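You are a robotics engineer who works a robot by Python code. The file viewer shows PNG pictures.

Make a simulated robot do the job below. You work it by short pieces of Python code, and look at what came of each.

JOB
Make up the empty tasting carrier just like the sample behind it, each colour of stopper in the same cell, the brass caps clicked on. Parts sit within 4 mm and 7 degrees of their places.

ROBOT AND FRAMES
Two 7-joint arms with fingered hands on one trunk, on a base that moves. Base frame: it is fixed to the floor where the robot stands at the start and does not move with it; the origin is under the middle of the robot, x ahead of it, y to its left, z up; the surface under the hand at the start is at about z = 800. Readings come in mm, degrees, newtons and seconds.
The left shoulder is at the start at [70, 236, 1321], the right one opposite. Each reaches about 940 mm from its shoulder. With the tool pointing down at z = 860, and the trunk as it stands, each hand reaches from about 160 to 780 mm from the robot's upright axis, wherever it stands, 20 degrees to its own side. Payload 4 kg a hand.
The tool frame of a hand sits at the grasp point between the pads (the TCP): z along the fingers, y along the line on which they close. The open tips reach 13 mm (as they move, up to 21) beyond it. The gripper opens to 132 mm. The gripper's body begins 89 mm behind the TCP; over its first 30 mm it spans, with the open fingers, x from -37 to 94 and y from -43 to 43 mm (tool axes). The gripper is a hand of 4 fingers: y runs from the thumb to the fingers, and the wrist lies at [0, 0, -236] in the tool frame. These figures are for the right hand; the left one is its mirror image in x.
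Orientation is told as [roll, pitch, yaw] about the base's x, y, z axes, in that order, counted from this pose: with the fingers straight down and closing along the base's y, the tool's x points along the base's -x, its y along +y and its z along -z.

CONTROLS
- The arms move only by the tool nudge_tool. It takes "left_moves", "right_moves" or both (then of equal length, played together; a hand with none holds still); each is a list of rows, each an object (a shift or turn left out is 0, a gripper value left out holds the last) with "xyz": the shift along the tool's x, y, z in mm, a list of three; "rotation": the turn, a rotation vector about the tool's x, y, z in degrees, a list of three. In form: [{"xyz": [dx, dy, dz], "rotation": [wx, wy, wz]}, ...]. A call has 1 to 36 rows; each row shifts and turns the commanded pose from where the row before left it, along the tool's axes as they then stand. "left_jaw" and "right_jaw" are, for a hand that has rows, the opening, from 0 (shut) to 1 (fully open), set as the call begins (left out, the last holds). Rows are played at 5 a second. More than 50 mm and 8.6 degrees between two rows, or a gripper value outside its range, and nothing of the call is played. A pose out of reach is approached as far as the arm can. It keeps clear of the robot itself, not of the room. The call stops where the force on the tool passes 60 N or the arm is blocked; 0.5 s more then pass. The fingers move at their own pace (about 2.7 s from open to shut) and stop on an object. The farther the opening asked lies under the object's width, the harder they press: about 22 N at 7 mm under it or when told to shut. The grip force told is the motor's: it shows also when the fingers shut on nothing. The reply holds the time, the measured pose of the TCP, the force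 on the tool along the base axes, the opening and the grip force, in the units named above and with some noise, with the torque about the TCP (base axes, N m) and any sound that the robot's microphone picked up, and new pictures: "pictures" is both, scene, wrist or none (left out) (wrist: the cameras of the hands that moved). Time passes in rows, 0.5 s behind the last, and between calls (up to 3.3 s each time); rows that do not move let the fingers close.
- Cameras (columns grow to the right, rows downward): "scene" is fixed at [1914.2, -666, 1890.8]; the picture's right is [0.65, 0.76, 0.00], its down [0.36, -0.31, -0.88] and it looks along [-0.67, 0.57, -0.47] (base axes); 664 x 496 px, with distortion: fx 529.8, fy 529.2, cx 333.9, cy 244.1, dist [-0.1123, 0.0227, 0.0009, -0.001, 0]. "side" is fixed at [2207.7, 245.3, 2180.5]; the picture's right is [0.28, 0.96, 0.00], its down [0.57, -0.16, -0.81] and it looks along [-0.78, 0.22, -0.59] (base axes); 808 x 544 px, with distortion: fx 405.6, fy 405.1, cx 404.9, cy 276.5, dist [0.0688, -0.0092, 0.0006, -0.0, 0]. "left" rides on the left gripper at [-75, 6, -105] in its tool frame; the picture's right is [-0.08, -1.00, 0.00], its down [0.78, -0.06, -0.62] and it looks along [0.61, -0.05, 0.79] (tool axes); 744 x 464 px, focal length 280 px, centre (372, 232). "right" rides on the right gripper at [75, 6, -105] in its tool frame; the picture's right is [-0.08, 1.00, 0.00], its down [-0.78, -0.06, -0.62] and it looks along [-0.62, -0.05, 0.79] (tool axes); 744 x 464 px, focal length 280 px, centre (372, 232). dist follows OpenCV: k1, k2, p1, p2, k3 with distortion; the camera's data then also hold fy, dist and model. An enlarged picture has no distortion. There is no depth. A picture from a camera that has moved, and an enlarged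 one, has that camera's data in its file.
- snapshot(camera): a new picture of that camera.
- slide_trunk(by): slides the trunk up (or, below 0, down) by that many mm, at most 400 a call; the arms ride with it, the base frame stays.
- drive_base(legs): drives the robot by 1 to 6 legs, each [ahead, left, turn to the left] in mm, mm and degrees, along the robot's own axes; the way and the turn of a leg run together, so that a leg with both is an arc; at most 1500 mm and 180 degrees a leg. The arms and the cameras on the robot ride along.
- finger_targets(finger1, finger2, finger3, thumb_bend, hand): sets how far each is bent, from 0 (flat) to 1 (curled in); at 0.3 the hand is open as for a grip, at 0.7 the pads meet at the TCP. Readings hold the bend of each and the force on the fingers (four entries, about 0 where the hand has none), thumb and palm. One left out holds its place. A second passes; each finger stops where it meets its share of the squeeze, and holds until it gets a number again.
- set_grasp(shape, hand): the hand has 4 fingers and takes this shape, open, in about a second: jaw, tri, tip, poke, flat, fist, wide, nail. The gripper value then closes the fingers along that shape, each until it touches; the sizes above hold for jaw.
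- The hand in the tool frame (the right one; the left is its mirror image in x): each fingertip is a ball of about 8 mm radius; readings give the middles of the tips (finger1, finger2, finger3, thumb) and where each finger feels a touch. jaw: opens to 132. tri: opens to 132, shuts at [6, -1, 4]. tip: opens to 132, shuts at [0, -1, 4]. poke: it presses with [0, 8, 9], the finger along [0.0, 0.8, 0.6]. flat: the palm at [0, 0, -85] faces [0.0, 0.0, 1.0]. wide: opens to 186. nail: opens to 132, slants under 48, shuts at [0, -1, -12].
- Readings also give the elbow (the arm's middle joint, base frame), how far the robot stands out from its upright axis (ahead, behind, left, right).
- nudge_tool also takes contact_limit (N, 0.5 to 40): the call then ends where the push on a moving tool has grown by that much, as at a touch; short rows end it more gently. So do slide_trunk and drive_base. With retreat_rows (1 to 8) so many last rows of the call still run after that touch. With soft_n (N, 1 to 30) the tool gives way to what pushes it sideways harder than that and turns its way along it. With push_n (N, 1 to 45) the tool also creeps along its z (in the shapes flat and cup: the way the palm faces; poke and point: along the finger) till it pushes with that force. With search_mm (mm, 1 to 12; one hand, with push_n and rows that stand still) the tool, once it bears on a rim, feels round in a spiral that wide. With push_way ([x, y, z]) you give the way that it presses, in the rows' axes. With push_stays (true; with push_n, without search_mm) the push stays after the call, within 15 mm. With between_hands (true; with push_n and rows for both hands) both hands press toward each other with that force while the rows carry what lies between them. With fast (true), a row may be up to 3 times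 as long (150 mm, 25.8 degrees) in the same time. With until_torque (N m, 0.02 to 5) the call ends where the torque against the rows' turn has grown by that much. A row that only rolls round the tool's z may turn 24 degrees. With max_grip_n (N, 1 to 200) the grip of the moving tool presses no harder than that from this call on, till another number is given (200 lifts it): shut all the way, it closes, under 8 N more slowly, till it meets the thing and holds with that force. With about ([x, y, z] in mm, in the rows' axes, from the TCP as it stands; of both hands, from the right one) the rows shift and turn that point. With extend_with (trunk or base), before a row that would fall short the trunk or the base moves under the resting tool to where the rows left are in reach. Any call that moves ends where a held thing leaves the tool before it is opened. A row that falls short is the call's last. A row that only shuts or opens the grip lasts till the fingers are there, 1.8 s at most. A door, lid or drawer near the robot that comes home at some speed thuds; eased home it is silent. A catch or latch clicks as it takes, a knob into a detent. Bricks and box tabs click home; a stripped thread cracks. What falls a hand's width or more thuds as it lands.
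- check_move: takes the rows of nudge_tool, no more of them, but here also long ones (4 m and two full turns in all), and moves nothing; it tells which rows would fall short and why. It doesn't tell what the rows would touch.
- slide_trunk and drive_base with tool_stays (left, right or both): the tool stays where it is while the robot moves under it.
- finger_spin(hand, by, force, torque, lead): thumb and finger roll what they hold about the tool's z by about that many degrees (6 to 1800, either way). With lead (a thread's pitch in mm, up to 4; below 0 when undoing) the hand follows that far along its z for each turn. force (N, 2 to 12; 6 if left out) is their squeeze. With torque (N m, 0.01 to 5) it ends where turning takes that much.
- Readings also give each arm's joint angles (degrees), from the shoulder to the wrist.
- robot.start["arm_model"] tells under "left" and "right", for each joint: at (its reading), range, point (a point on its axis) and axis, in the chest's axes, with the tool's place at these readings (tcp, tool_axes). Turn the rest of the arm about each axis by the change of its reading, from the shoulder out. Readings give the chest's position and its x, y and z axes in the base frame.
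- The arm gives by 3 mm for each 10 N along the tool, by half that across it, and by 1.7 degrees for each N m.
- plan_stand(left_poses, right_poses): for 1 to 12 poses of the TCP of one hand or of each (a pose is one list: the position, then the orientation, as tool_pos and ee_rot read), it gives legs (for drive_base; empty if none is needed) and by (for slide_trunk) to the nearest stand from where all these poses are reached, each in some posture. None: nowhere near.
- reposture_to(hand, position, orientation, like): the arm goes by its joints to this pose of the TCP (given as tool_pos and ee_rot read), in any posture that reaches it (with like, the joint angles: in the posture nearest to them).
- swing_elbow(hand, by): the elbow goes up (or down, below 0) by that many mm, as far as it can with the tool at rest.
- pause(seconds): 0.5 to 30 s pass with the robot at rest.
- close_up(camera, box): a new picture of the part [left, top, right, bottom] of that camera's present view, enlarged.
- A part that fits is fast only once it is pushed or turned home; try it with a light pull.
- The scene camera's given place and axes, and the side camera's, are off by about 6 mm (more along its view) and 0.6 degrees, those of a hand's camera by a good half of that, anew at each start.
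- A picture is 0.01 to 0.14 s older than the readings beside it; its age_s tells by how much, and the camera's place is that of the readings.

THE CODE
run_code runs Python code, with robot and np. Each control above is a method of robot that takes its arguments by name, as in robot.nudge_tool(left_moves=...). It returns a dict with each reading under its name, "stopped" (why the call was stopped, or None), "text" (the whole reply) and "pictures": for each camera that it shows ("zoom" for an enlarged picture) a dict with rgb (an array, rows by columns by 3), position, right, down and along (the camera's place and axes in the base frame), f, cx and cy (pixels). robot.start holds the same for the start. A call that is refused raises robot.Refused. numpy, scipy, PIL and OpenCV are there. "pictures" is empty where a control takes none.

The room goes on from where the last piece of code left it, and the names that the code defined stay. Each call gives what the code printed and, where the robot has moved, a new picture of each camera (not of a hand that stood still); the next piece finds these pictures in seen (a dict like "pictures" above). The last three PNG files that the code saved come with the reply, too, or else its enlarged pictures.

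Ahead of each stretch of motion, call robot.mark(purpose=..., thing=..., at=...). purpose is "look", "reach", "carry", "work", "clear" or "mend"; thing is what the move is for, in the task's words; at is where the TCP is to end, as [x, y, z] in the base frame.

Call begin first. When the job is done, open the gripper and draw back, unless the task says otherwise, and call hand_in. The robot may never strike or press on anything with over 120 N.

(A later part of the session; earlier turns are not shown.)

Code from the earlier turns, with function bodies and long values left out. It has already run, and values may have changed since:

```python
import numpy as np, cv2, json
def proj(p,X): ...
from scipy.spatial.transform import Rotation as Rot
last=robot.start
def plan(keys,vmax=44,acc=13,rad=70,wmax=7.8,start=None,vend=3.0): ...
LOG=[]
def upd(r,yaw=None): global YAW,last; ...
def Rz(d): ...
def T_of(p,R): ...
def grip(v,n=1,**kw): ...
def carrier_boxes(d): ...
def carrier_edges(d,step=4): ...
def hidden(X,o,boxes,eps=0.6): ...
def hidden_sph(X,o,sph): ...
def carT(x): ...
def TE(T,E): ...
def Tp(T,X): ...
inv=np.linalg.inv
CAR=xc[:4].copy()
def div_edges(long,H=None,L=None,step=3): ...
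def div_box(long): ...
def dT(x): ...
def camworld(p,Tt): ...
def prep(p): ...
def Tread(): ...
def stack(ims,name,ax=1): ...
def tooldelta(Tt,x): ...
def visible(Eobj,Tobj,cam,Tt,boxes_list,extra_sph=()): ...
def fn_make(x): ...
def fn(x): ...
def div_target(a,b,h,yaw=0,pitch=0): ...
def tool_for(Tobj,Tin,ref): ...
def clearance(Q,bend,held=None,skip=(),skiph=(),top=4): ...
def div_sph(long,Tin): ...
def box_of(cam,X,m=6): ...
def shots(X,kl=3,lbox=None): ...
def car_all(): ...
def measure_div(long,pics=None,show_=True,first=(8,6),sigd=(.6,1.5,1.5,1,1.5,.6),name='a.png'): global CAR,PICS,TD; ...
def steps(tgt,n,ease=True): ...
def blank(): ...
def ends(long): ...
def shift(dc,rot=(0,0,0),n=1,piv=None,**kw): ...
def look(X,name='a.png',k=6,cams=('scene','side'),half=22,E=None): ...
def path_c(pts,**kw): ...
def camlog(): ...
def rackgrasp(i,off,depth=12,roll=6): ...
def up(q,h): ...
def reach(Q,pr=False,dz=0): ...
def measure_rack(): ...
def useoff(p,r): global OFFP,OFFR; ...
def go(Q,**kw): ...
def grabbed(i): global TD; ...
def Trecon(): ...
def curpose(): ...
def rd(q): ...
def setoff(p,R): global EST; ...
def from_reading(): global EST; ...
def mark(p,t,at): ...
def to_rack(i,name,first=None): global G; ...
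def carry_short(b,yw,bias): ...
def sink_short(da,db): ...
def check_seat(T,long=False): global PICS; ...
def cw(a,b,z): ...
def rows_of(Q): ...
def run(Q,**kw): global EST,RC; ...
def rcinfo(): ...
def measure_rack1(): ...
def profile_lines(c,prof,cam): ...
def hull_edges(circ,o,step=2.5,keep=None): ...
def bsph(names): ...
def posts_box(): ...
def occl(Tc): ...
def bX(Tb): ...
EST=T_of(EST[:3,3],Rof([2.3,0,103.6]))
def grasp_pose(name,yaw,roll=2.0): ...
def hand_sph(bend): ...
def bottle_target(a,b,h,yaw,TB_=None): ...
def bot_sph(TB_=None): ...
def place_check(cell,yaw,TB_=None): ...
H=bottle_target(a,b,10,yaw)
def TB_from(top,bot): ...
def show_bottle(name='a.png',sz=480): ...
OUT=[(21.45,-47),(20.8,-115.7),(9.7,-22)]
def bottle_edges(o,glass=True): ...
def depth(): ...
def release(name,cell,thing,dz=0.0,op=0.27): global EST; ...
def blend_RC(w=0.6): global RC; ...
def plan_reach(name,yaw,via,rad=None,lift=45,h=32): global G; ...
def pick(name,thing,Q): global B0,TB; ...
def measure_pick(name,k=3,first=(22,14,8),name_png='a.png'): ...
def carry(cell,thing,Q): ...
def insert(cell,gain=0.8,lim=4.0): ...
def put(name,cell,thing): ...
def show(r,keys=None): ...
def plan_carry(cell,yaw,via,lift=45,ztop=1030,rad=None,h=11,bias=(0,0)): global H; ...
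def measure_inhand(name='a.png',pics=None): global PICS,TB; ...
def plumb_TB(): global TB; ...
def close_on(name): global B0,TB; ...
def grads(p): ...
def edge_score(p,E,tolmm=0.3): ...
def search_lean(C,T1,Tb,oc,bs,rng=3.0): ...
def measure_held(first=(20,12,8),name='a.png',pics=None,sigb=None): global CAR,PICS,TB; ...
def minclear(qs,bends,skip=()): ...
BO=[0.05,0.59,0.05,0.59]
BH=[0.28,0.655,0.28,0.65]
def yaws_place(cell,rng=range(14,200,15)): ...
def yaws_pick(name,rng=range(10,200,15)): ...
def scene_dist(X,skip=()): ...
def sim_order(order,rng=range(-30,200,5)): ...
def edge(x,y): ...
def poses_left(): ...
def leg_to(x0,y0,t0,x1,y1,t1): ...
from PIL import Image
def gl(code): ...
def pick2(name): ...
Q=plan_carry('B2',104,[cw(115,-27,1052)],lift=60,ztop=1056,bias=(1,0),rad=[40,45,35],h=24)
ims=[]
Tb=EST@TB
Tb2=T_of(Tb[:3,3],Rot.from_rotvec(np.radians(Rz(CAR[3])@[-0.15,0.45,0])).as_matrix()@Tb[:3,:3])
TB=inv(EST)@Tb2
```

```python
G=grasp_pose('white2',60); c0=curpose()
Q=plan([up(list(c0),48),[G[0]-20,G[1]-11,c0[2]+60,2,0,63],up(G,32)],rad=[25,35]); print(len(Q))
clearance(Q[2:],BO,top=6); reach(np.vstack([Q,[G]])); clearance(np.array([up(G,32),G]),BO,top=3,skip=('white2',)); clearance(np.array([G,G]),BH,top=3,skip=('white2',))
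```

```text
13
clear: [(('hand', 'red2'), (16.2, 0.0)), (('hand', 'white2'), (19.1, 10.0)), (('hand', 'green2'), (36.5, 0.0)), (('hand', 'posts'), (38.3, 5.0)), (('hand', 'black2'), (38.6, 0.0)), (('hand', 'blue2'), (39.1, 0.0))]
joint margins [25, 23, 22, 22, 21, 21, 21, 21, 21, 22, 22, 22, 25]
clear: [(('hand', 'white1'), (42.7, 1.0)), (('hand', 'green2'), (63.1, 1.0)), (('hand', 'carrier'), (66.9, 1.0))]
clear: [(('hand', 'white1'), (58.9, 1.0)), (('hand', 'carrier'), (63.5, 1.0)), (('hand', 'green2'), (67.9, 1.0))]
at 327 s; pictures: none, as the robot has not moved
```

```python
pick('white2','white-stoppered bottle',Q)
Q=plan_carry('A2',59,[[850,-220,1068]],lift=70,ztop=1070,bias=(-2,0),rad=[45,45,35],h=24)
print(Q[::2].round(0)); clearance(Q[2:],[0.2,.65,.2,.65],bot_sph(),top=9,skip=('table',))
```

```text
t=330.3; stopped=None; tool_pos=[909.5, -191.9, 953.1]; ee_rot=[1.8, 0.2, 60.1]; contact_force=[0.4, -0.5, -0.8]; grip_width=41.5; finger forces=[0.0, 0.0, 0.0, 0.1, 0.1, 0.0]
dTool [ 0.66 -0.52 -0.03]
reading-vision [ 0.16 -1.55  2.5 ] [-0.12 -0.04 -0.06]
a.png origin 260 36 scale 0.831
off [ 0.55 -1.53 -0.37]
t=331.4; stopped=None; tool_pos=[909.9, -190.2, 921.3]; ee_rot=[1.8, 0.2, 60.1]; contact_force=[-0.3, 0.8, 0.3]; grip_width=41.5; finger forces=[0.0, 0.0, 0.0, 0.1, 0.0, 0.1]
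dTool [-0.09  0.37 -0.05]
reading-vision [ 1.05 -1.67  2.6 ] [-0.12 -0.04 -0.06]
a.png origin 260 46 scale 0.6945
off in tool [-0.29  0.07  0.28]
t=333.3; stopped=None; tool_pos=[910.1, -189.7, 921.1]; ee_rot=[1.8, 0.2, 60.1]; contact_force=[-0.2, 0.3, -1.0]; grip_width=17.8; finger forces=[0.0, 7.6, 0.0, 0.1, 7.3, 0.1]
[0.09, 0.66, 0.1, 0.64] [None, [0.4, 10.0, 4.7], None, [0.7, -12.1, 3.1]]
n,med|r|: [(232, 1.5)]
d [ 2.17 -1.25 -0.41 -0.83] in tool [ 2.45 -1.71  4.52] [  0.54  -4.72 120.47]
a.png origin 263 47 scale 0.8538
17
clear: [(('held', 'green1'), (10.7, 14.0)), (('held', 'yellow1'), (10.9, 14.0)), (('held', 'red2'), (12.5, 14.0)), (('held', 'green2'), (18.7, 6.25)), (('held', 'black2'), (21.0, 7.75))]
joint margins [25, 23, 21, 18, 17, 15, 15, 15, 15, 15, 16, 16, 17, 18, 19, 19]
clear: [(('hand', 'yellow1'), (13.3, 3.0)), (('hand', 'red2'), (13.6, 3.0)), (('hand', 'green1'), (18.3, 3.0))]
clear: [(('hand', 'red2'), (10.7, 3.0)), (('hand', 'yellow1'), (12.0, 3.0)), (('hand', 'green1'), (15.9, 3.0))]
[[ 909. -189.  919.    2.    0.   60.]
 [ 909. -189.  944.    2.    0.   60.]
 [ 896. -196. 1003.    2.    0.   60.]
 [ 853. -218. 1056.    2.    0.   60.]
 [ 792. -246. 1069.    2.    0.   59.]
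 [ 725. -276. 1069.    2.    0.   59.]
 [ 685. -295. 1063.    2.    0.   59.]
 [ 675. -299. 1028.    2.    0.   59.]
 [ 675. -299. 1008.    2.    0.   59.]]
clear: [(('held', 'green1'), (10.7, 14.0)), (('held', 'yellow1'), (10.9, 14.0)), (('held', 'red2'), (12.5, 14.0)), (('held', 'green2'), (18.7, 6.25)), (('held', 'black2'), (21.0, 7.75)), (('held', 'carrier'), (24.3, 14.0)), (('held', 'yellow2'), (30.6, 14.0)), (('held', 'blue2'), (40.4, 7.0)), (('held', 'white1'), (50.5, 6.25))]
at 333 s; pictures: scene, left, side, a.png
```

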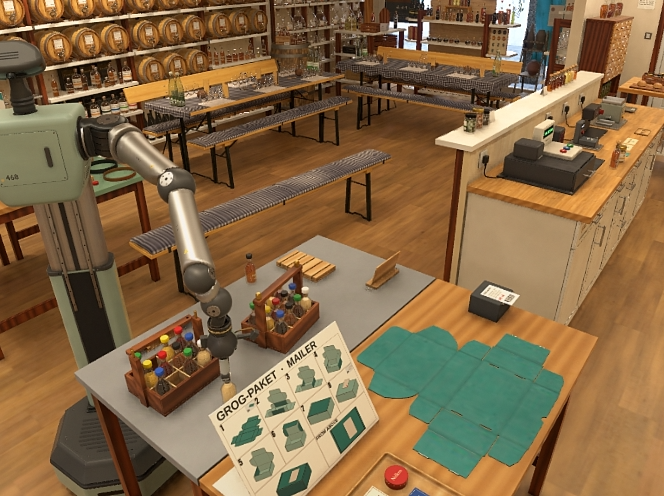

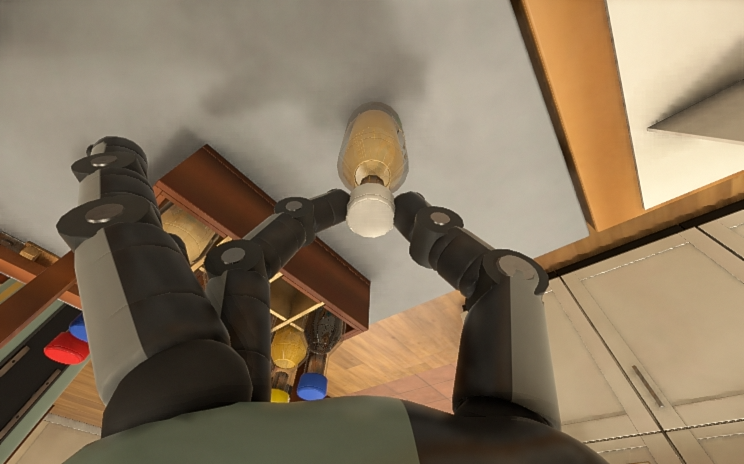

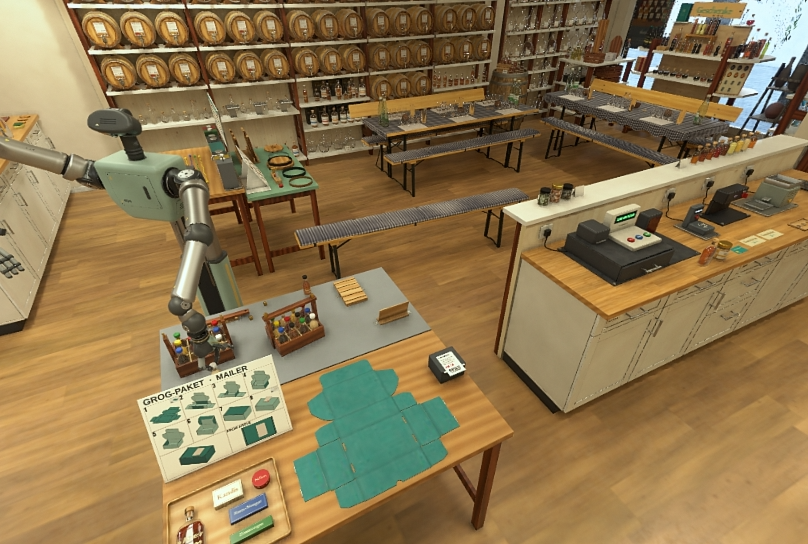

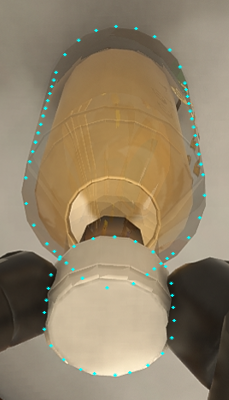

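```python
r_=robot.snapshot(camera='left'); print([k for k in r_.keys()][:40])
ff=r_.get('left_finger forces')
if ff is None:
    r_=robot.pause(seconds=0.5); upd(r_); ff=r_['left_finger forces']
print(ff)
assert ff[1]>12
Tl=carry('A2','white-stoppered bottle',Q)
```

```text
['stopped', 'text', 'taken', 'pictures']
t=333.8; stopped=None; tool_pos=[910.0, -189.8, 921.1]; ee_rot=[1.8, 0.2, 60.1]; contact_force=[0.9, 0.0, 0.0]; grip_width=17.8; finger forces=[0.1, 7.6, 0.1, 0.1, 7.3, 0.0]
[0.1, 7.6, 0.1, 0.1, 7.3, 0.0]
Traceback (most recent call last):
  File "code153", line 6, in <module>
    assert ff[1]>12
           ^^^^^^^^
AssertionError
at 334 s; pictures: scene, side
```

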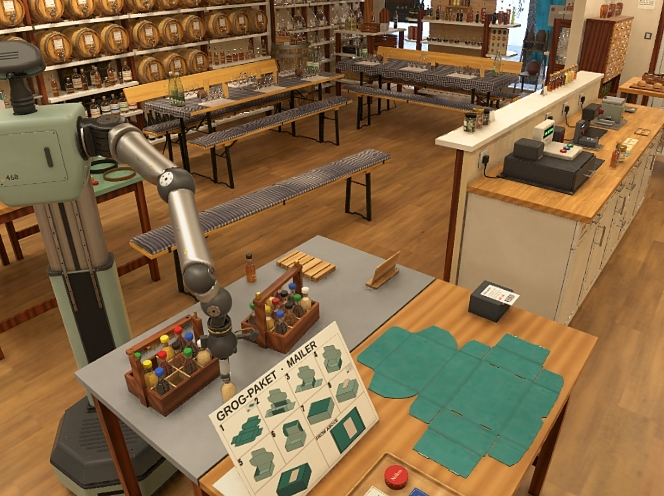

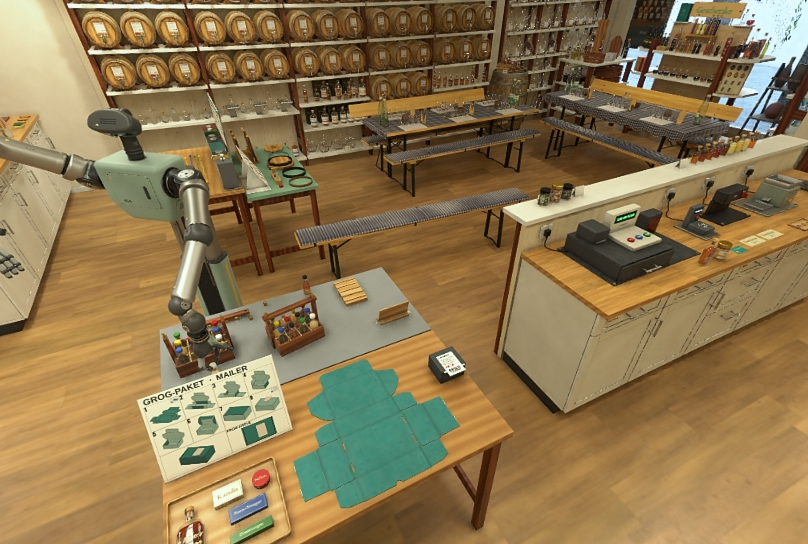

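```python
print('\n'.join(l for l in last['text'].split('\n') if not l.startswith('right')))
for L in LOG[-40:]:
    if L.get('left_shape')=='tip' and L['left_finger forces'][1]>3: print(L['t'],L['left_grasp_force'],L['left_finger forces'],L['left_bend'],L['left_fingertips'][1],L['left_fingertips'][3],L.get('left_touch'),L.get('left_mean force'))
z=robot.close_up(camera='left',box=[300,150,440,250])
```

```text
t: 333.8
left_tool_pos: [910.0, -189.8, 921.1]
left_ee_rot: [1.8, 0.2, 60.1]
left_contact_force: [0.9, 0.0, 0.0]
left_mean force: [0.24, 0.72, -0.27]
left_torque: [-0.01, -0.02, 0.02]
left_grip_width: 17.8
left_grasp_force: 9.1
left_shape: tip
left_bend: [0.18, 0.66, 0.18, 0.64]
left_finger forces: [0.1, 7.6, 0.1, 0.1, 7.3, 0.0]
left_fingertips: [[-23.0, 85.9, 0.4], [-0.4, 15.8, 5.4], [23.1, 86.6, 0.6], [-0.4, -19.4, 2.8]]
left_touch: [-, [1.4, 10.1, 5.3], -, [1.1, -12.2, 3.7]]
left_joint angles: [78.7, 37.6, -125.3, 40.4, -54.9, 24.2, -79.3]
left_elbow: [660.7, -141.1, 1375.4]
trunk travel left (down, up): [-923.0, 17.0]
robot x, y, heading: [151.6, -357.0, -27.5]
stands out: [659.0, 288.0, 600.0, 502.0]
chest position: [157.2, -359.8, 1447.3]
chest axes: [[0.8875, -0.4609, -0.004], [0.4609, 0.8875, -0.0005], [0.0038, -0.0014, 1.0]]
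211.4 15.8 [0.1, 14.8, 0.0, 0.0, 14.8, 0.0] [0.09, 0.65, 0.1, 0.65] [0.0, 17.1, 5.0] [-0.3, -17.2, 2.6] [None, [-0.4, 11.4, 4.9], None, [0.5, -10.6, 2.9]] [0.17, -0.31, 0.18]
217.7 15.9 [0.0, 14.7, 0.1, 0.1, 14.6, 0.0] [0.26, 0.65, 0.27, 0.65] [0.0, 17.1, 5.0] [-0.4, -15.7, 3.7] [None, [0.3, 11.1, 4.1], None, [-0.1, -9.4, 3.8]] None
221.8 16.1 [0.0, 15.3, 0.0, 0.0, 15.5, 0.0] [0.26, 0.65, 0.27, 0.65] [0.0, 17.1, 5.0] [-0.4, -15.7, 3.7] [None, [0.0, 10.5, 3.3], None, [0.2, -11.0, 2.8]] None
234.5 16.2 [0.1, 14.3, 0.0, 0.0, 14.2, 0.1] [0.14, 0.66, 0.14, 0.65] [-0.3, 15.1, 3.1] [-0.4, -16.9, 3.3] [None, [-0.4, 9.9, 4.5], None, [-1.3, -10.9, 2.9]] [-0.16, -0.02, -0.1]
241.8 15.9 [0.0, 13.9, 0.0, 0.0, 13.6, 0.0] [0.19, 0.66, 0.14, 0.65] [-0.3, 15.1, 3.1] [-0.4, -16.9, 3.3] [None, [0.4, 9.8, 4.2], None, [-1.1, -10.9, 2.6]] None
246.2 16.0 [0.1, 14.2, 0.0, 0.1, 13.8, 0.0] [0.19, 0.66, 0.14, 0.65] [-0.3, 15.1, 3.1] [-0.4, -16.9, 3.3] [None, [-0.6, 9.9, 3.9], None, [-0.3, -10.1, 2.8]] None
255.7 15.9 [0.0, 14.2, 0.0, 0.1, 14.1, 0.1] [0.1, 0.66, 0.11, 0.64] [0.2, 15.0, 5.3] [-0.3, -18.2, 3.1] [None, [-1.1, 10.2, 5.5], None, [1.4, -12.3, 3.0]] [0.25, 0.29, 0.13]
260.7 16.0 [0.0, 14.4, 0.0, 0.1, 14.4, 0.0] [0.27, 0.66, 0.27, 0.64] [0.2, 15.0, 5.3] [-0.3, -18.2, 3.1] [None, [-1.2, 9.4, 5.0], None, [0.6, -10.8, 3.2]] None
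264.9 15.9 [0.0, 14.6, 0.0, 0.0, 14.6, 0.0] [0.27, 0.66, 0.27, 0.64] [0.2, 15.0, 5.3] [-0.3, -18.2, 3.1] [None, [-1.9, 10.0, 5.1], None, [1.0, -10.5, 2.8]] None
274.4 15.8 [0.0, 12.5, 0.0, 0.1, 12.0, 0.1] [0.08, 0.65, 0.06, 0.65] [0.0, 16.0, 5.1] [-0.8, -16.4, 3.4] [None, [0.7, 11.2, 5.0], None, [-1.2, -10.7, 2.6]] [0.07, 0.15, 0.13]
280.3 16.1 [0.0, 13.8, 0.0, 0.0, 13.7, 0.0] [0.18, 0.66, 0.18, 0.65] [0.0, 16.0, 5.1] [-0.8, -16.4, 3.4] [None, [-0.5, 10.9, 4.3], None, [-1.5, -11.2, 2.8]] None
284.5 16.5 [0.1, 14.6, 0.1, 0.0, 14.3, 0.0] [0.18, 0.66, 0.18, 0.65] [0.0, 16.0, 5.1] [-0.8, -16.4, 3.4] [None, [-1.2, 10.5, 3.6], None, [-0.4, -9.6, 2.8]] None
299.3 15.6 [0.1, 13.5, 0.0, 0.0, 13.2, 0.0] [0.13, 0.67, 0.16, 0.63] [0.1, 14.0, 5.1] [0.0, -19.1, 3.1] [None, [1.0, 8.4, 3.8], None, [0.9, -12.2, 3.0]] [-0.07, 0.13, -0.11]
302.8 15.8 [0.0, 13.4, 0.0, 0.0, 13.0, 0.0] [0.19, 0.67, 0.27, 0.63] [0.1, 14.0, 5.1] [0.0, -19.1, 3.1] [None, [0.4, 9.7, 3.8], None, [1.8, -11.8, 2.4]] None
307.7 15.9 [0.0, 13.8, 0.1, 0.0, 13.7, 0.1] [0.19, 0.66, 0.27, 0.63] [0.1, 14.0, 5.1] [-0.2, -18.2, 1.8] [None, [0.4, 9.2, 4.4], None, [2.6, -12.0, 3.0]] None
316.7 15.9 [0.0, 14.6, 0.1, 0.0, 14.5, 0.0] [0.24, 0.66, 0.24, 0.64] [-0.1, 14.3, 4.9] [-0.3, -18.3, 3.0] [None, [-0.2, 10.6, 5.0], None, [0.2, -11.1, 3.8]] [0.1, 0.24, 0.1]
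320.7 15.9 [0.1, 13.9, 0.0, 0.0, 14.0, 0.0] [0.26, 0.66, 0.27, 0.64] [-0.1, 14.3, 4.9] [-0.3, -18.3, 3.0] [None, [1.1, 10.4, 5.3], None, [-0.9, -10.7, 3.5]] None
325.0 16.1 [0.1, 14.2, 0.1, 0.0, 14.6, 0.0] [0.26, 0.66, 0.27, 0.64] [-0.1, 14.3, 4.9] [-0.3, -18.3, 3.0] [None, [1.3, 9.7, 5.2], None, [-0.6, -11.0, 2.6]] None
333.3 8.6 [0.0, 7.6, 0.0, 0.1, 7.3, 0.1] [0.09, 0.66, 0.1, 0.64] [-0.4, 15.8, 5.4] [-0.4, -19.4, 2.8] [None, [0.4, 10.0, 4.7], None, [0.7, -12.1, 3.1]] [-0.24, 0.03, 0.24]
333.8 9.1 [0.1, 7.6, 0.1, 0.1, 7.3, 0.0] [0.18, 0.66, 0.18, 0.64] [-0.4, 15.8, 5.4] [-0.4, -19.4, 2.8] [None, [1.4, 10.1, 5.3], None, [1.1, -12.2, 3.7]] [0.24, 0.72, -0.27]
at 334 s; pictures: 1296_zoom.png
```

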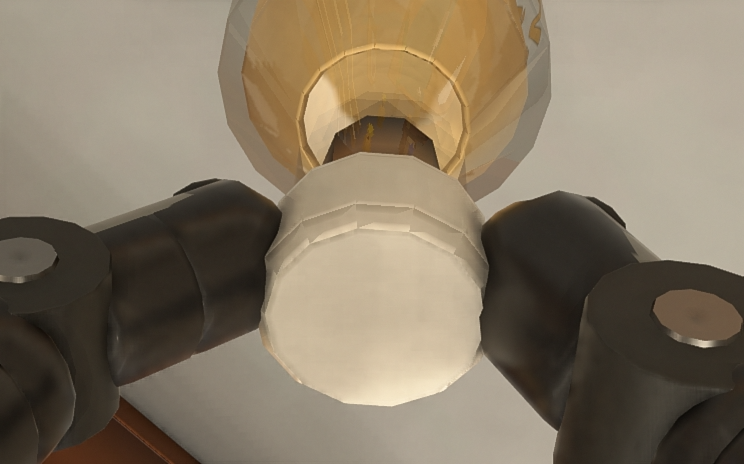

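```python
mark('reach','white-stoppered bottle',G)
r=grip(0.0,n=1,max_grip_n=17); print(r['left_grasp_force'],r['left_bend'],r['left_touch'])
```

```text
t=334.5; stopped=None; tool_pos=[910.0, -189.7, 920.9]; ee_rot=[1.8, 0.2, 60.1]; contact_force=[-0.4, 0.5, 0.5]; grip_width=18.1; finger forces=[0.0, 8.8, 0.0, 0.1, 8.4, 0.1]
9.6 [0.22, 0.66, 0.23, 0.64] [None, [1.3, 9.5, 4.6], None, [1.5, -12.1, 2.8]]
at 335 s; pictures: scene, side
```

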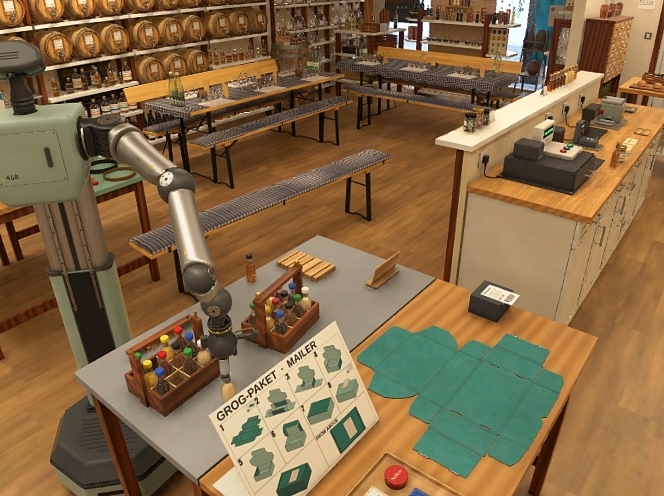

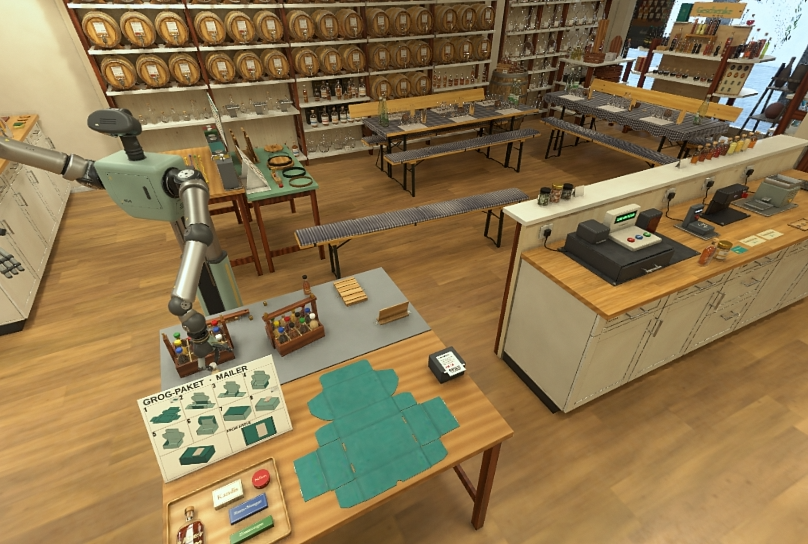

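```python
mark('carry','white-stoppered bottle',up(H,-68))
c0=curpose(); z0=robot.close_up(camera='left',box=[300,150,440,250])['pictures']['zoom']['rgb']
r=run(np.array([c0,up(list(c0),3),up(list(c0),8)])); print(r['left_touch'],r['left_fingertips'])
z1=robot.close_up(camera='left',box=[300,150,440,250])['pictures']['zoom']['rgb']
stack([z0,z1],'a.png')
```

```text
t=335.6; stopped=None; tool_pos=[911.2, -189.5, 929.2]; ee_rot=[1.8, 0.2, 60.1]; contact_force=[-0.2, -0.5, -2.2]; grip_width=17.9; finger forces=[0.0, 11.7, 0.0, 0.0, 11.6, 0.0]
[None, [1.7, 9.6, 4.2], None, [2.1, -11.4, 3.5]] [[-22.9, 78.1, 3.4], [-0.4, 15.8, 5.4], [23.1, 79.7, 3.2], [-0.4, -19.4, 2.8]]
at 336 s; pictures: scene, left, side, a.png
```

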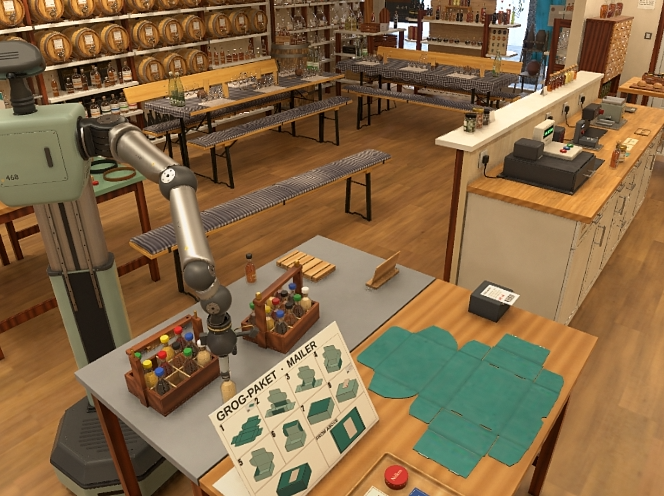

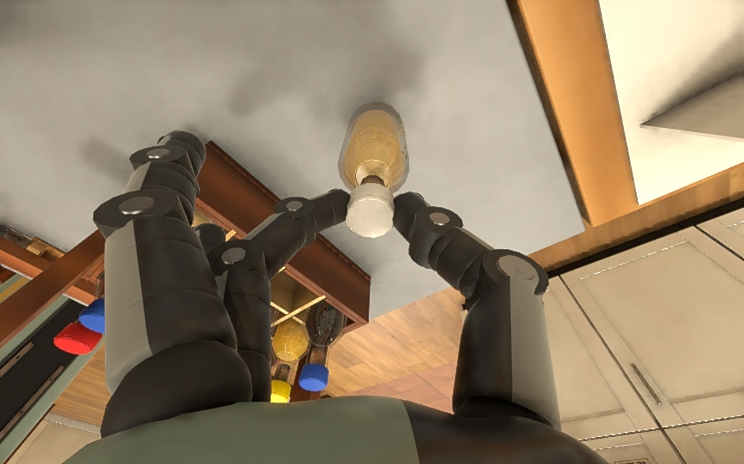

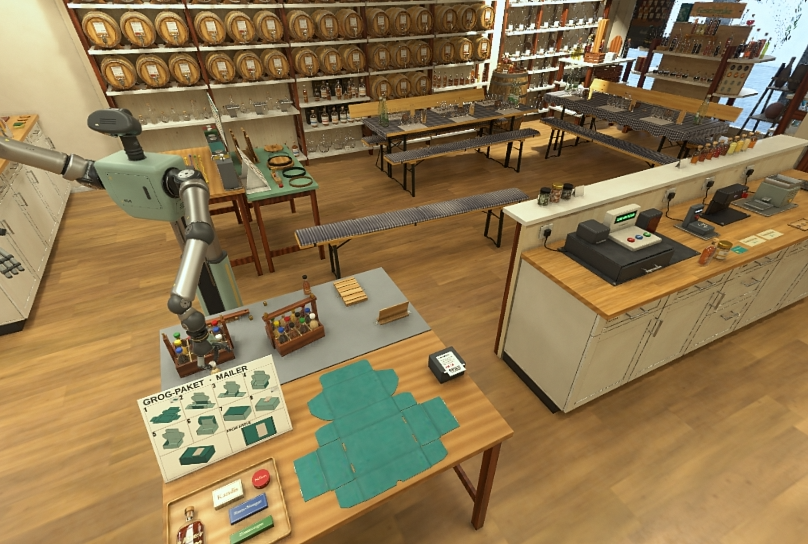

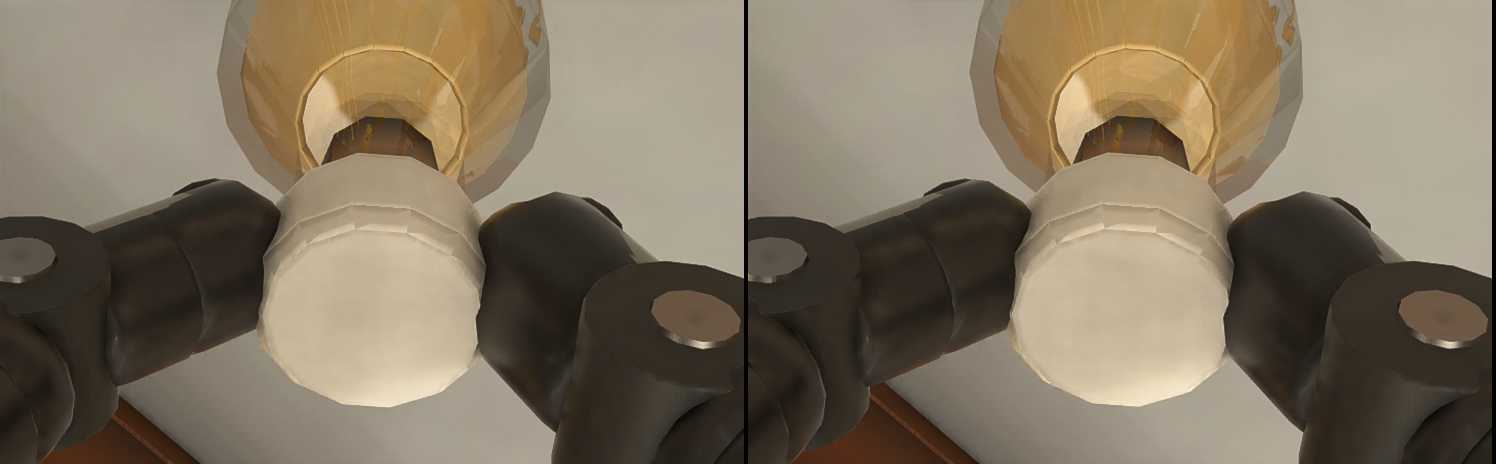

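```python
Q=plan_carry('A2',59,[[850,-220,1068]],lift=62,ztop=1070,bias=(-2,0),rad=[42,45,35],h=24)
Tl=carry('A2','white-stoppered bottle',Q)
```

```text
17
clear: [(('held', 'green1'), (10.7, 14.0)), (('held', 'yellow1'), (10.9, 14.0)), (('held', 'red2'), (12.5, 14.0)), (('held', 'green2'), (18.7, 6.25)), (('held', 'black2'), (21.0, 7.75))]
joint margins [25, 23, 20, 18, 16, 15, 15, 15, 15, 15, 16, 16, 17, 18, 19, 19]
clear: [(('hand', 'yellow1'), (13.3, 3.0)), (('hand', 'red2'), (13.6, 3.0)), (('hand', 'green1'), (18.3, 3.0))]
clear: [(('hand', 'red2'), (10.7, 3.0)), (('hand', 'yellow1'), (12.0, 3.0)), (('hand', 'green1'), (15.9, 3.0))]
t=339.3; stopped=None; tool_pos=[673.9, -298.1, 1008.8]; ee_rot=[1.9, 0.0, 58.6]; contact_force=[-0.5, 0.8, -2.8]; grip_width=16.3; finger forces=[0.0, 14.0, 0.1, 0.1, 13.7, 0.0]
[0.26, 0.66, 0.26, 0.64]
lean -1.0 -1.4 score 403 of 545 next 366
n,med|r|: [(479, 0.39), (601, 0.3), (465, 0.63)]
dTool [ 1.24  1.24  0.05  0.34  0.36 -0.4 ] dCar [-0.03  0.04  0.04]
reading-vision [-1.25 -1.41  1.63] [-0.24 -0.41 -0.  ]
bottom [-49.33 -24.23  23.77] stopper [-51.9  -23.01 139.73] | in tool [ 2.62 -1.62  4.21] [  1.64  -9.11 119.97]
cell [-50.6 -25.3]
at 339 s; pictures: scene, left, side, a.png
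```

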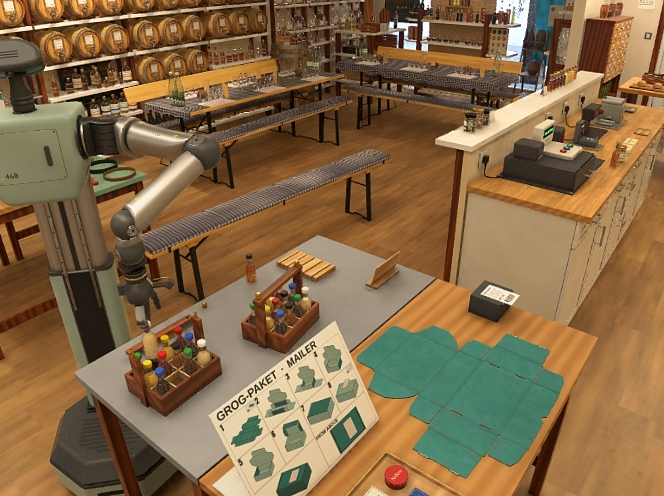

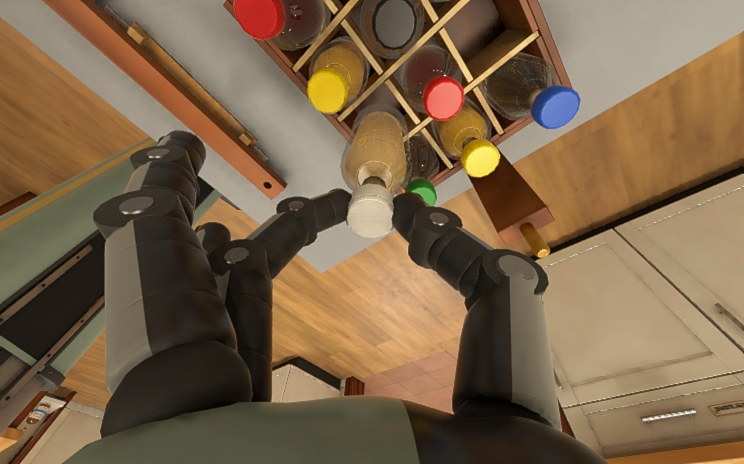

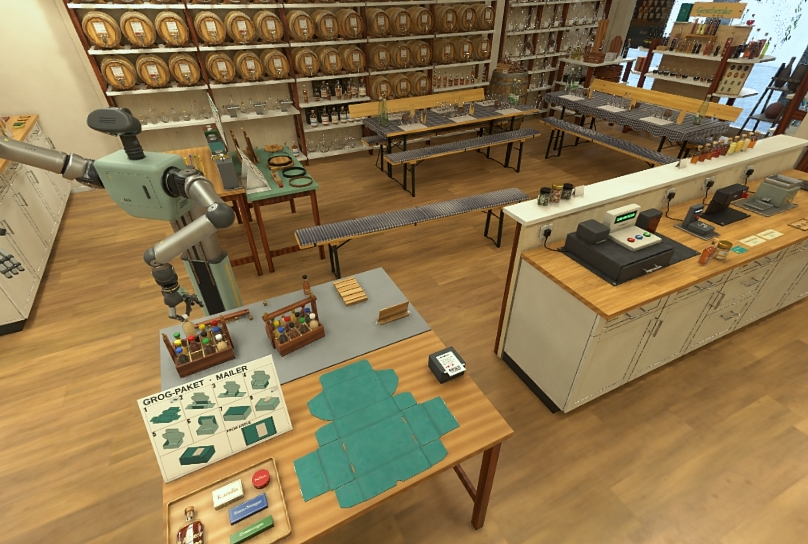

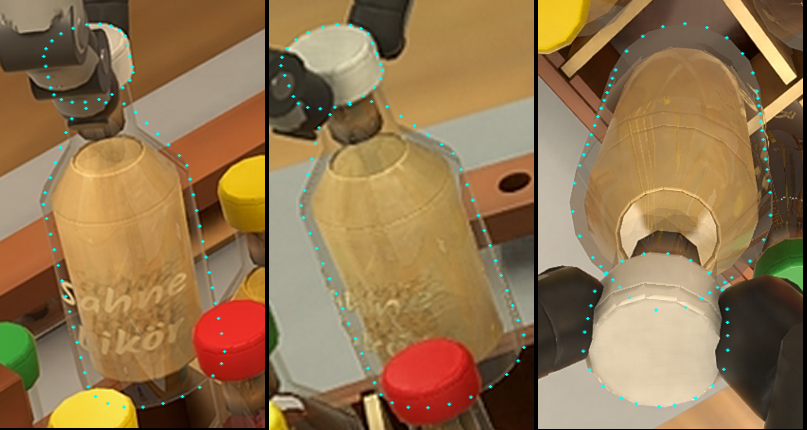

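```python
put('white2','A2','white-stoppered bottle')
for y in (-10,10,30,50):
    print(y); Q=plan_reach('black1',y,[[640,-240,1010],[470,80,1000]],lift=45,rad=[25,50,80,30])
```

```text
t=343.6; stopped=None; tool_pos=[676.1, -300.8, 929.3]; ee_rot=[3.2, 0.4, 58.6]; contact_force=[-0.4, 0.3, 0.2]; grip_width=16.3; finger forces=[0.0, 14.5, 0.0, 0.1, 13.8, 0.0]
foot by reading [-52.59 -25.62 -56.44]
t=346.0; stopped=None; tool_pos=[677.7, -300.9, 927.0]; ee_rot=[3.2, 0.4, 58.6]; contact_force=[0.6, 0.2, 1.1]; grip_width=37.4; finger forces=[0.0, 0.1, 0.0, 0.0, 0.0, 0.0]
-10
21
clear: [(('hand', 'white2'), (15.0, 0.0)), (('hand', 'black1'), (19.1, 18.0)), (('hand', 'red2'), (20.4, 0.0)), (('hand', 'yellow1'), (22.3, 0.0))]
joint margins [23, 22, 20, 19, 17, 15, 14, 13, 11, 10, 10, 12, 14, 10, 6, 6, 8, 9, 10, 10]
clear: [(('hand', 'table'), (106.9, 1.0)), (('hand', 'rack'), (111.9, 1.0))]
clear: [(('hand', 'table'), (107.3, 0.0)), (('hand', 'rack'), (110.1, 1.0))]
10
21
clear: [(('hand', 'white2'), (15.0, 0.0)), (('hand', 'black1'), (19.1, 18.0)), (('hand', 'red2'), (20.4, 0.0)), (('hand', 'yellow1'), (22.3, 0.0))]
joint margins [23, 22, 20, 19, 17, 15, 14, 13, 11, 10, 11, 12, 14, 18, 20, 18, 19, 21, 23, 24]
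clear: [(('hand', 'table'), (106.9, 1.0)), (('hand', 'rack'), (112.8, 1.0))]
clear: [(('hand', 'table'), (107.3, 0.0)), (('hand', 'rack'), (112.2, 1.0))]
30
21
clear: [(('hand', 'white2'), (15.0, 0.0)), (('hand', 'black1'), (19.1, 18.0)), (('hand', 'red2'), (20.4, 0.0)), (('hand', 'yellow1'), (22.3, 0.0))]
joint margins [23, 22, 20, 19, 17, 15, 14, 13, 11, 11, 11, 12, 15, 18, 22, 24, 26, 26, 28, 30]
clear: [(('hand', 'table'), (106.9, 1.0)), (('hand', 'rack'), (111.8, 1.0))]
clear: [(('hand', 'table'), (107.3, 0.0)), (('hand', 'rack'), (110.0, 0.0))]
50
21
clear: [(('hand', 'white2'), (15.0, 0.0)), (('hand', 'black1'), (19.1, 18.0)), (('hand', 'red2'), (20.4, 0.0)), (('hand', 'yellow1'), (22.3, 0.0))]
joint margins [23, 22, 20, 19, 17, 16, 15, 13, 11, 11, 11, 13, 15, 18, 22, 23, 25, 25, 26, 28]
clear: [(('hand', 'table'), (106.9, 1.0)), (('hand', 'rack'), (120.1, 1.0))]
clear: [(('hand', 'table'), (107.3, 0.0)), (('hand', 'rack'), (115.1, 1.0))]
at 346 s; pictures: scene, left, side
```

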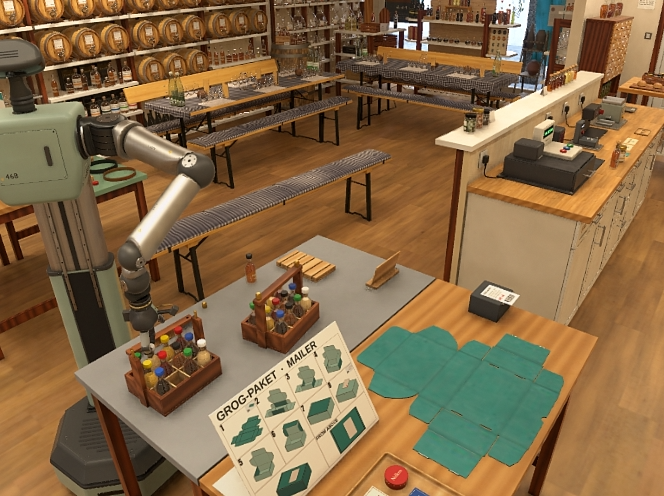

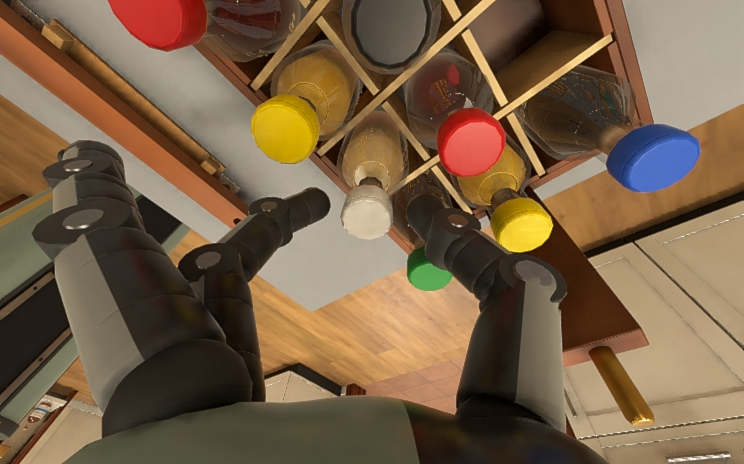

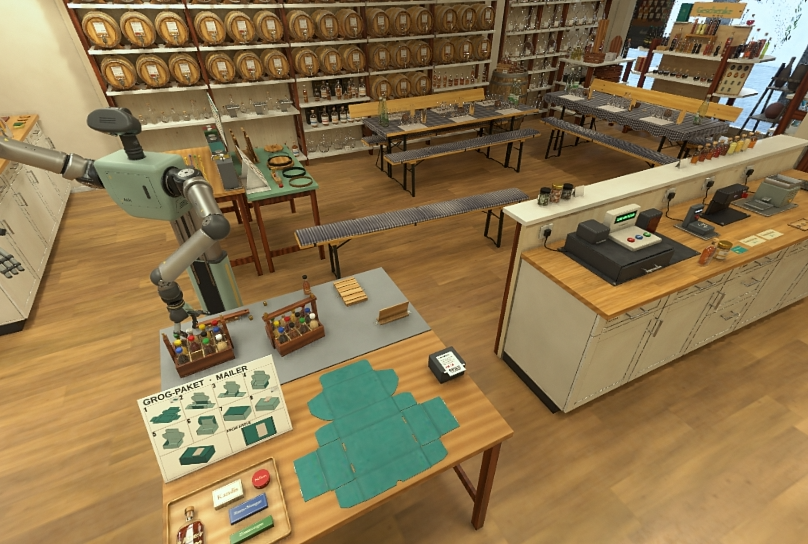

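```python
Q=plan_reach('black1',35,[[630,-235,988],[480,70,985]],lift=45,rad=[25,50,80,30])
clearance(Q[4:],BO,top=5)
pick('black1','black-stoppered bottle',Q)
Q=plan_carry('C2',-30,[[575,-20,990],[640,-190,1075,2,0,-8],[700,-245,1074,2,0,-22]],lift=40,ztop=1072,bias=(2.5,0),rad=[26,100,70,40,35],h=24)
print(Q[::2].round(0)); clearance(Q[2:],[0.2,.65,.2,.65],bot_sph(),top=10,skip=('table',))
```

```text
21
clear: [(('hand', 'white2'), (14.6, 0.0)), (('hand', 'black1'), (19.1, 18.0)), (('hand', 'red2'), (20.3, 0.0)), (('hand', 'yellow1'), (22.0, 0.0))]
joint margins [23, 22, 21, 20, 19, 18, 17, 15, 13, 13, 13, 15, 17, 20, 23, 25, 27, 26, 27, 30]
clear: [(('hand', 'table'), (106.9, 1.0)), (('hand', 'rack'), (112.5, 1.0))]
clear: [(('hand', 'table'), (107.3, 0.0)), (('hand', 'rack'), (110.4, 0.0))]
clear: [(('hand', 'black1'), (19.1, 16.0)), (('hand', 'white2'), (35.5, 0.0)), (('hand', 'yellow1'), (37.2, 0.25)), (('hand', 'red1'), (43.8, 1.75)), (('hand', 'red2'), (48.1, 0.0))]
t=350.5; stopped=None; tool_pos=[397.6, 208.6, 950.6]; ee_rot=[1.7, -0.2, 35.0]; contact_force=[-0.1, 0.0, -0.5]; grip_width=42.2; finger forces=[0.1, 0.1, 0.0, 0.0, 0.0, 0.1]
dTool [-0.4   1.27 -0.05]
reading-vision [ 1.3  -3.02  1.61] [-0.05 -0.17 -0.11]
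a.png origin 259 52 scale 0.8264
off [-0.39  0.73 -1.76]
t=352.5; stopped=None; tool_pos=[397.0, 208.2, 919.6]; ee_rot=[1.7, -0.1, 35.0]; contact_force=[0.3, -0.3, 0.5]; grip_width=42.2; finger forces=[0.0, 0.1, 0.0, 0.0, 0.0, 0.0]
dTool [-0.53 -0.37 -0.07]
reading-vision [ 1.22 -1.58  2.02] [-0.08 -0.13 -0.11]
a.png origin 242 49 scale 0.694
off in tool [ 1.38 -0.42  1.17]
t=354.2; stopped=None; tool_pos=[396.6, 208.6, 919.3]; ee_rot=[1.7, -0.1, 35.1]; contact_force=[-0.4, -0.5, 0.3]; grip_width=19.6; finger forces=[0.1, 9.4, 0.0, 0.0, 9.0, 0.0]
[0.05, 0.66, 0.04, 0.64] [None, [-0.4, 9.9, 4.4], None, [-1.6, -10.8, 2.9]]
n,med|r|: [(234, 1.35)]
d [ 0.35 -0.83 -0.37 -0.5 ] in tool [-1.02 -0.8   3.63] [ -1.96  -3.77 119.59]
a.png origin 249 50 scale 0.8592
26
clear: [(('held', 'green2'), (10.4, 23.0)), (('held', 'blue2'), (10.9, 23.0)), (('held', 'red2'), (12.6, 23.0)), (('held', 'red1'), (14.5, 13.25)), (('held', 'posts'), (18.1, 13.75))]
joint margins [10, 16, 22, 28, 28, 24, 21, 19, 17, 16, 15, 14, 13, 5, -8, 1, 8, 12, 14, 15, 16, 17, 19, 20, 20]
clear: [(('hand', 'green2'), (13.8, 3.0)), (('hand', 'red2'), (14.9, 3.0)), (('hand', 'blue2'), (15.9, 3.0))]
clear: [(('hand', 'green2'), (12.3, 3.0)), (('hand', 'red2'), (12.7, 3.0)), (('hand', 'blue2'), (13.4, 3.0))]
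[[ 396.  210.  918.    2.   -0.   35.]
 [ 397.  209.  943.    2.   -0.   35.]
 [ 415.  185.  961.    2.   -0.   35.]
 [ 456.  133.  968.    2.   -0.   33.]
 [ 504.   70.  977.    2.   -0.   27.]
 [ 551.    7.  989.    2.   -0.   20.]
 [ 588.  -60. 1012.    2.   -0.   10.]
 [ 616. -127. 1043.    2.   -0.    0.]
 [ 649. -193. 1071.    2.    0.  -10.]
 [ 699. -240. 1074.    2.    0.  -21.]
 [ 752. -266. 1072.    2.   -0.  -29.]
 [ 776. -276. 1048.    2.   -0.  -30.]
 [ 777. -276. 1013.    2.   -0.  -30.]]
clear: [(('held', 'green2'), (10.4, 23.0)), (('held', 'blue2'), (10.9, 23.0)), (('held', 'red2'), (12.6, 23.0)), (('held', 'red1'), (14.5, 13.25)), (('held', 'posts'), (18.1, 13.75)), (('held', 'black2'), (23.7, 17.5)), (('held', 'carrier'), (24.2, 23.0)), (('held', 'yellow1'), (24.9, 15.75)), (('held', 'blue1'), (26.5, 14.5)), (('held', 'yellow2'), (30.9, 23.0))]
at 354 s; pictures: scene, left, side, a.png
```

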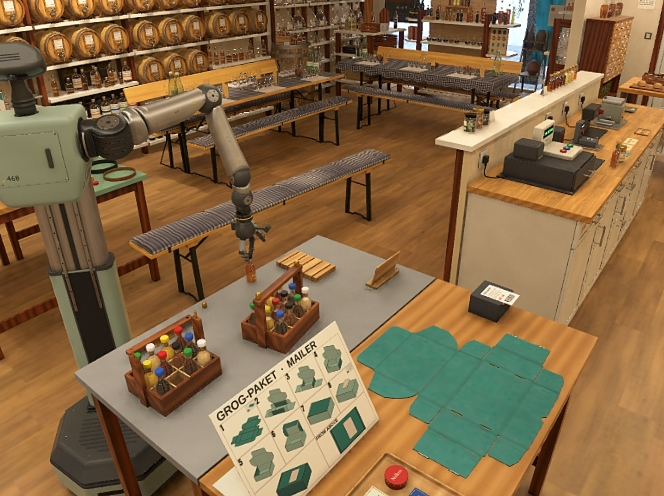

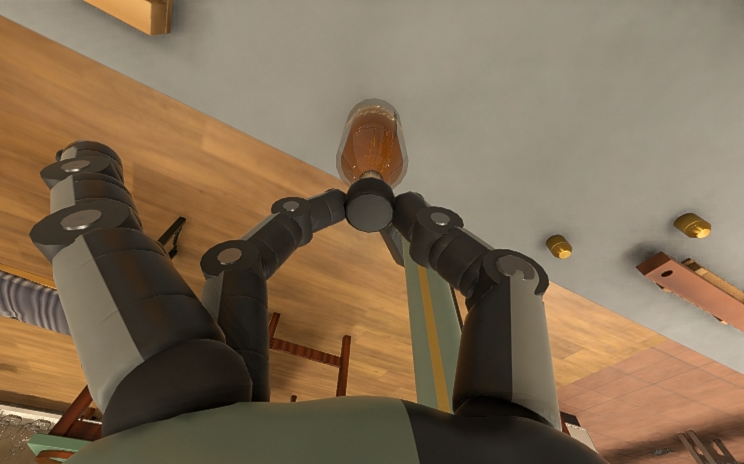

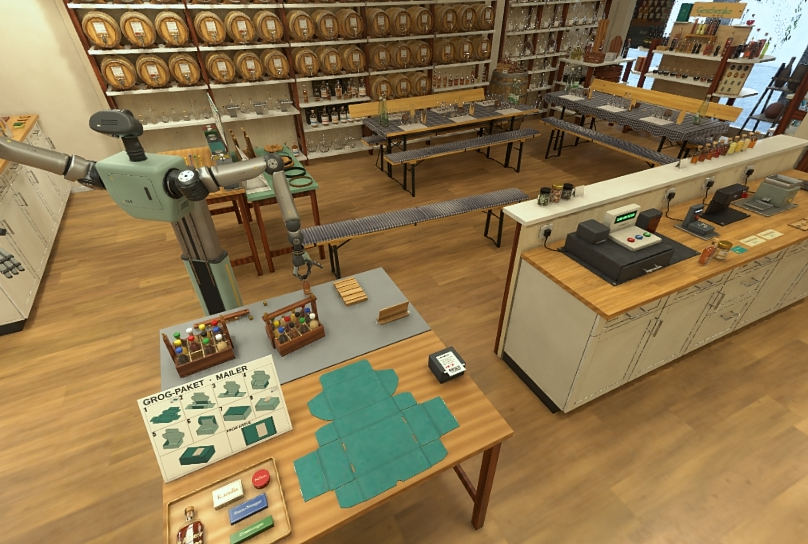

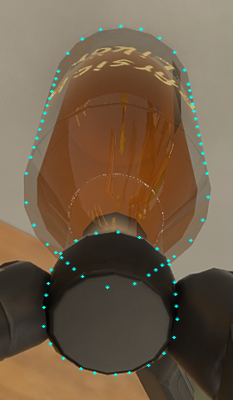

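```python
Q=plan_carry('C2',-30,[[560,-25,985],[745,-85,1045],[782,-170,1072,2,0,-25]],lift=40,ztop=1072,bias=(2.5,0),rad=[26,100,70,45,35],h=24)
print(Q[::2].round(0)); clearance(Q[2:],[0.1,.65,.1,.65],bot_sph(),top=10,skip=('table',)); print(last['chest position'],last['left_joint angles'])
print(robot.check_move(left_moves=rows_of(Q))['text'][:200])
```

```text
27
clear: [(('held', 'green2'), (10.4, 24.0)), (('held', 'blue2'), (10.9, 24.0)), (('held', 'red2'), (12.6, 24.0)), (('held', 'white1'), (15.6, 15.75)), (('hand', 'sample'), (20.4, 12.5))]
joint margins [10, 16, 22, 27, 28, 24, 21, 18, 16, 16, 17, 20, 22, 14, 5, 2, 3, 8, 12, 14, 15, 16, 17, 19, 20, 20]
clear: [(('hand', 'green2'), (13.8, 3.0)), (('hand', 'red2'), (14.9, 3.0)), (('hand', 'blue2'), (15.9, 3.0))]
clear: [(('hand', 'green2'), (12.3, 3.0)), (('hand', 'red2'), (12.7, 3.0)), (('hand', 'blue2'), (13.4, 3.0))]
[[ 396.  210.  918.    2.   -0.   35.]
 [ 397.  209.  942.    2.   -0.   35.]
 [ 413.  186.  960.    2.   -0.   35.]
 [ 450.  132.  967.    2.   -0.   32.]
 [ 495.   68.  974.    2.   -0.   25.]
 [ 545.    8.  984.    2.   -0.   15.]
 [ 607.  -36. 1001.    2.   -0.    4.]
 [ 678.  -63. 1023.    2.   -0.   -8.]
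 [ 742.  -98. 1047.    2.   -0.  -17.]
 [ 774. -156. 1066.    2.   -0.  -24.]
 [ 779. -226. 1072.    2.   -0.  -29.]
 [ 777. -267. 1063.    2.   -0.  -30.]
 [ 777. -276. 1027.    2.   -0.  -30.]
 [ 777. -276. 1007.    2.   -0.  -30.]]
clear: [(('held', 'green2'), (10.4, 24.0)), (('held', 'blue2'), (10.9, 24.0)), (('held', 'red2'), (12.6, 24.0)), (('held', 'white1'), (15.6, 15.75)), (('hand', 'sample'), (24.1, 12.25)), (('held', 'carrier'), (24.2, 24.0)), (('held', 'sample'), (28.7, 11.5)), (('held', 'yellow2'), (30.9, 24.0)), (('held', 'black2'), (31.0, 24.0)), (('held', 'posts'), (36.5, 14.5))]
[153.4, -358.0, 1441.6] [67.6, 126.8, -138.4, 103.4, -23.4, -0.7, -146.8]
every row is in reach
left fingertips at the last pose, as now bent (base frame): [[847.0, -204.0, 1026.0], [785.0, -266.0, 1009.0], [807.0, -182.0, 1024.0], [768.0, -294.0, 1009.0]]
at 354 s; pictures: scene, side
```

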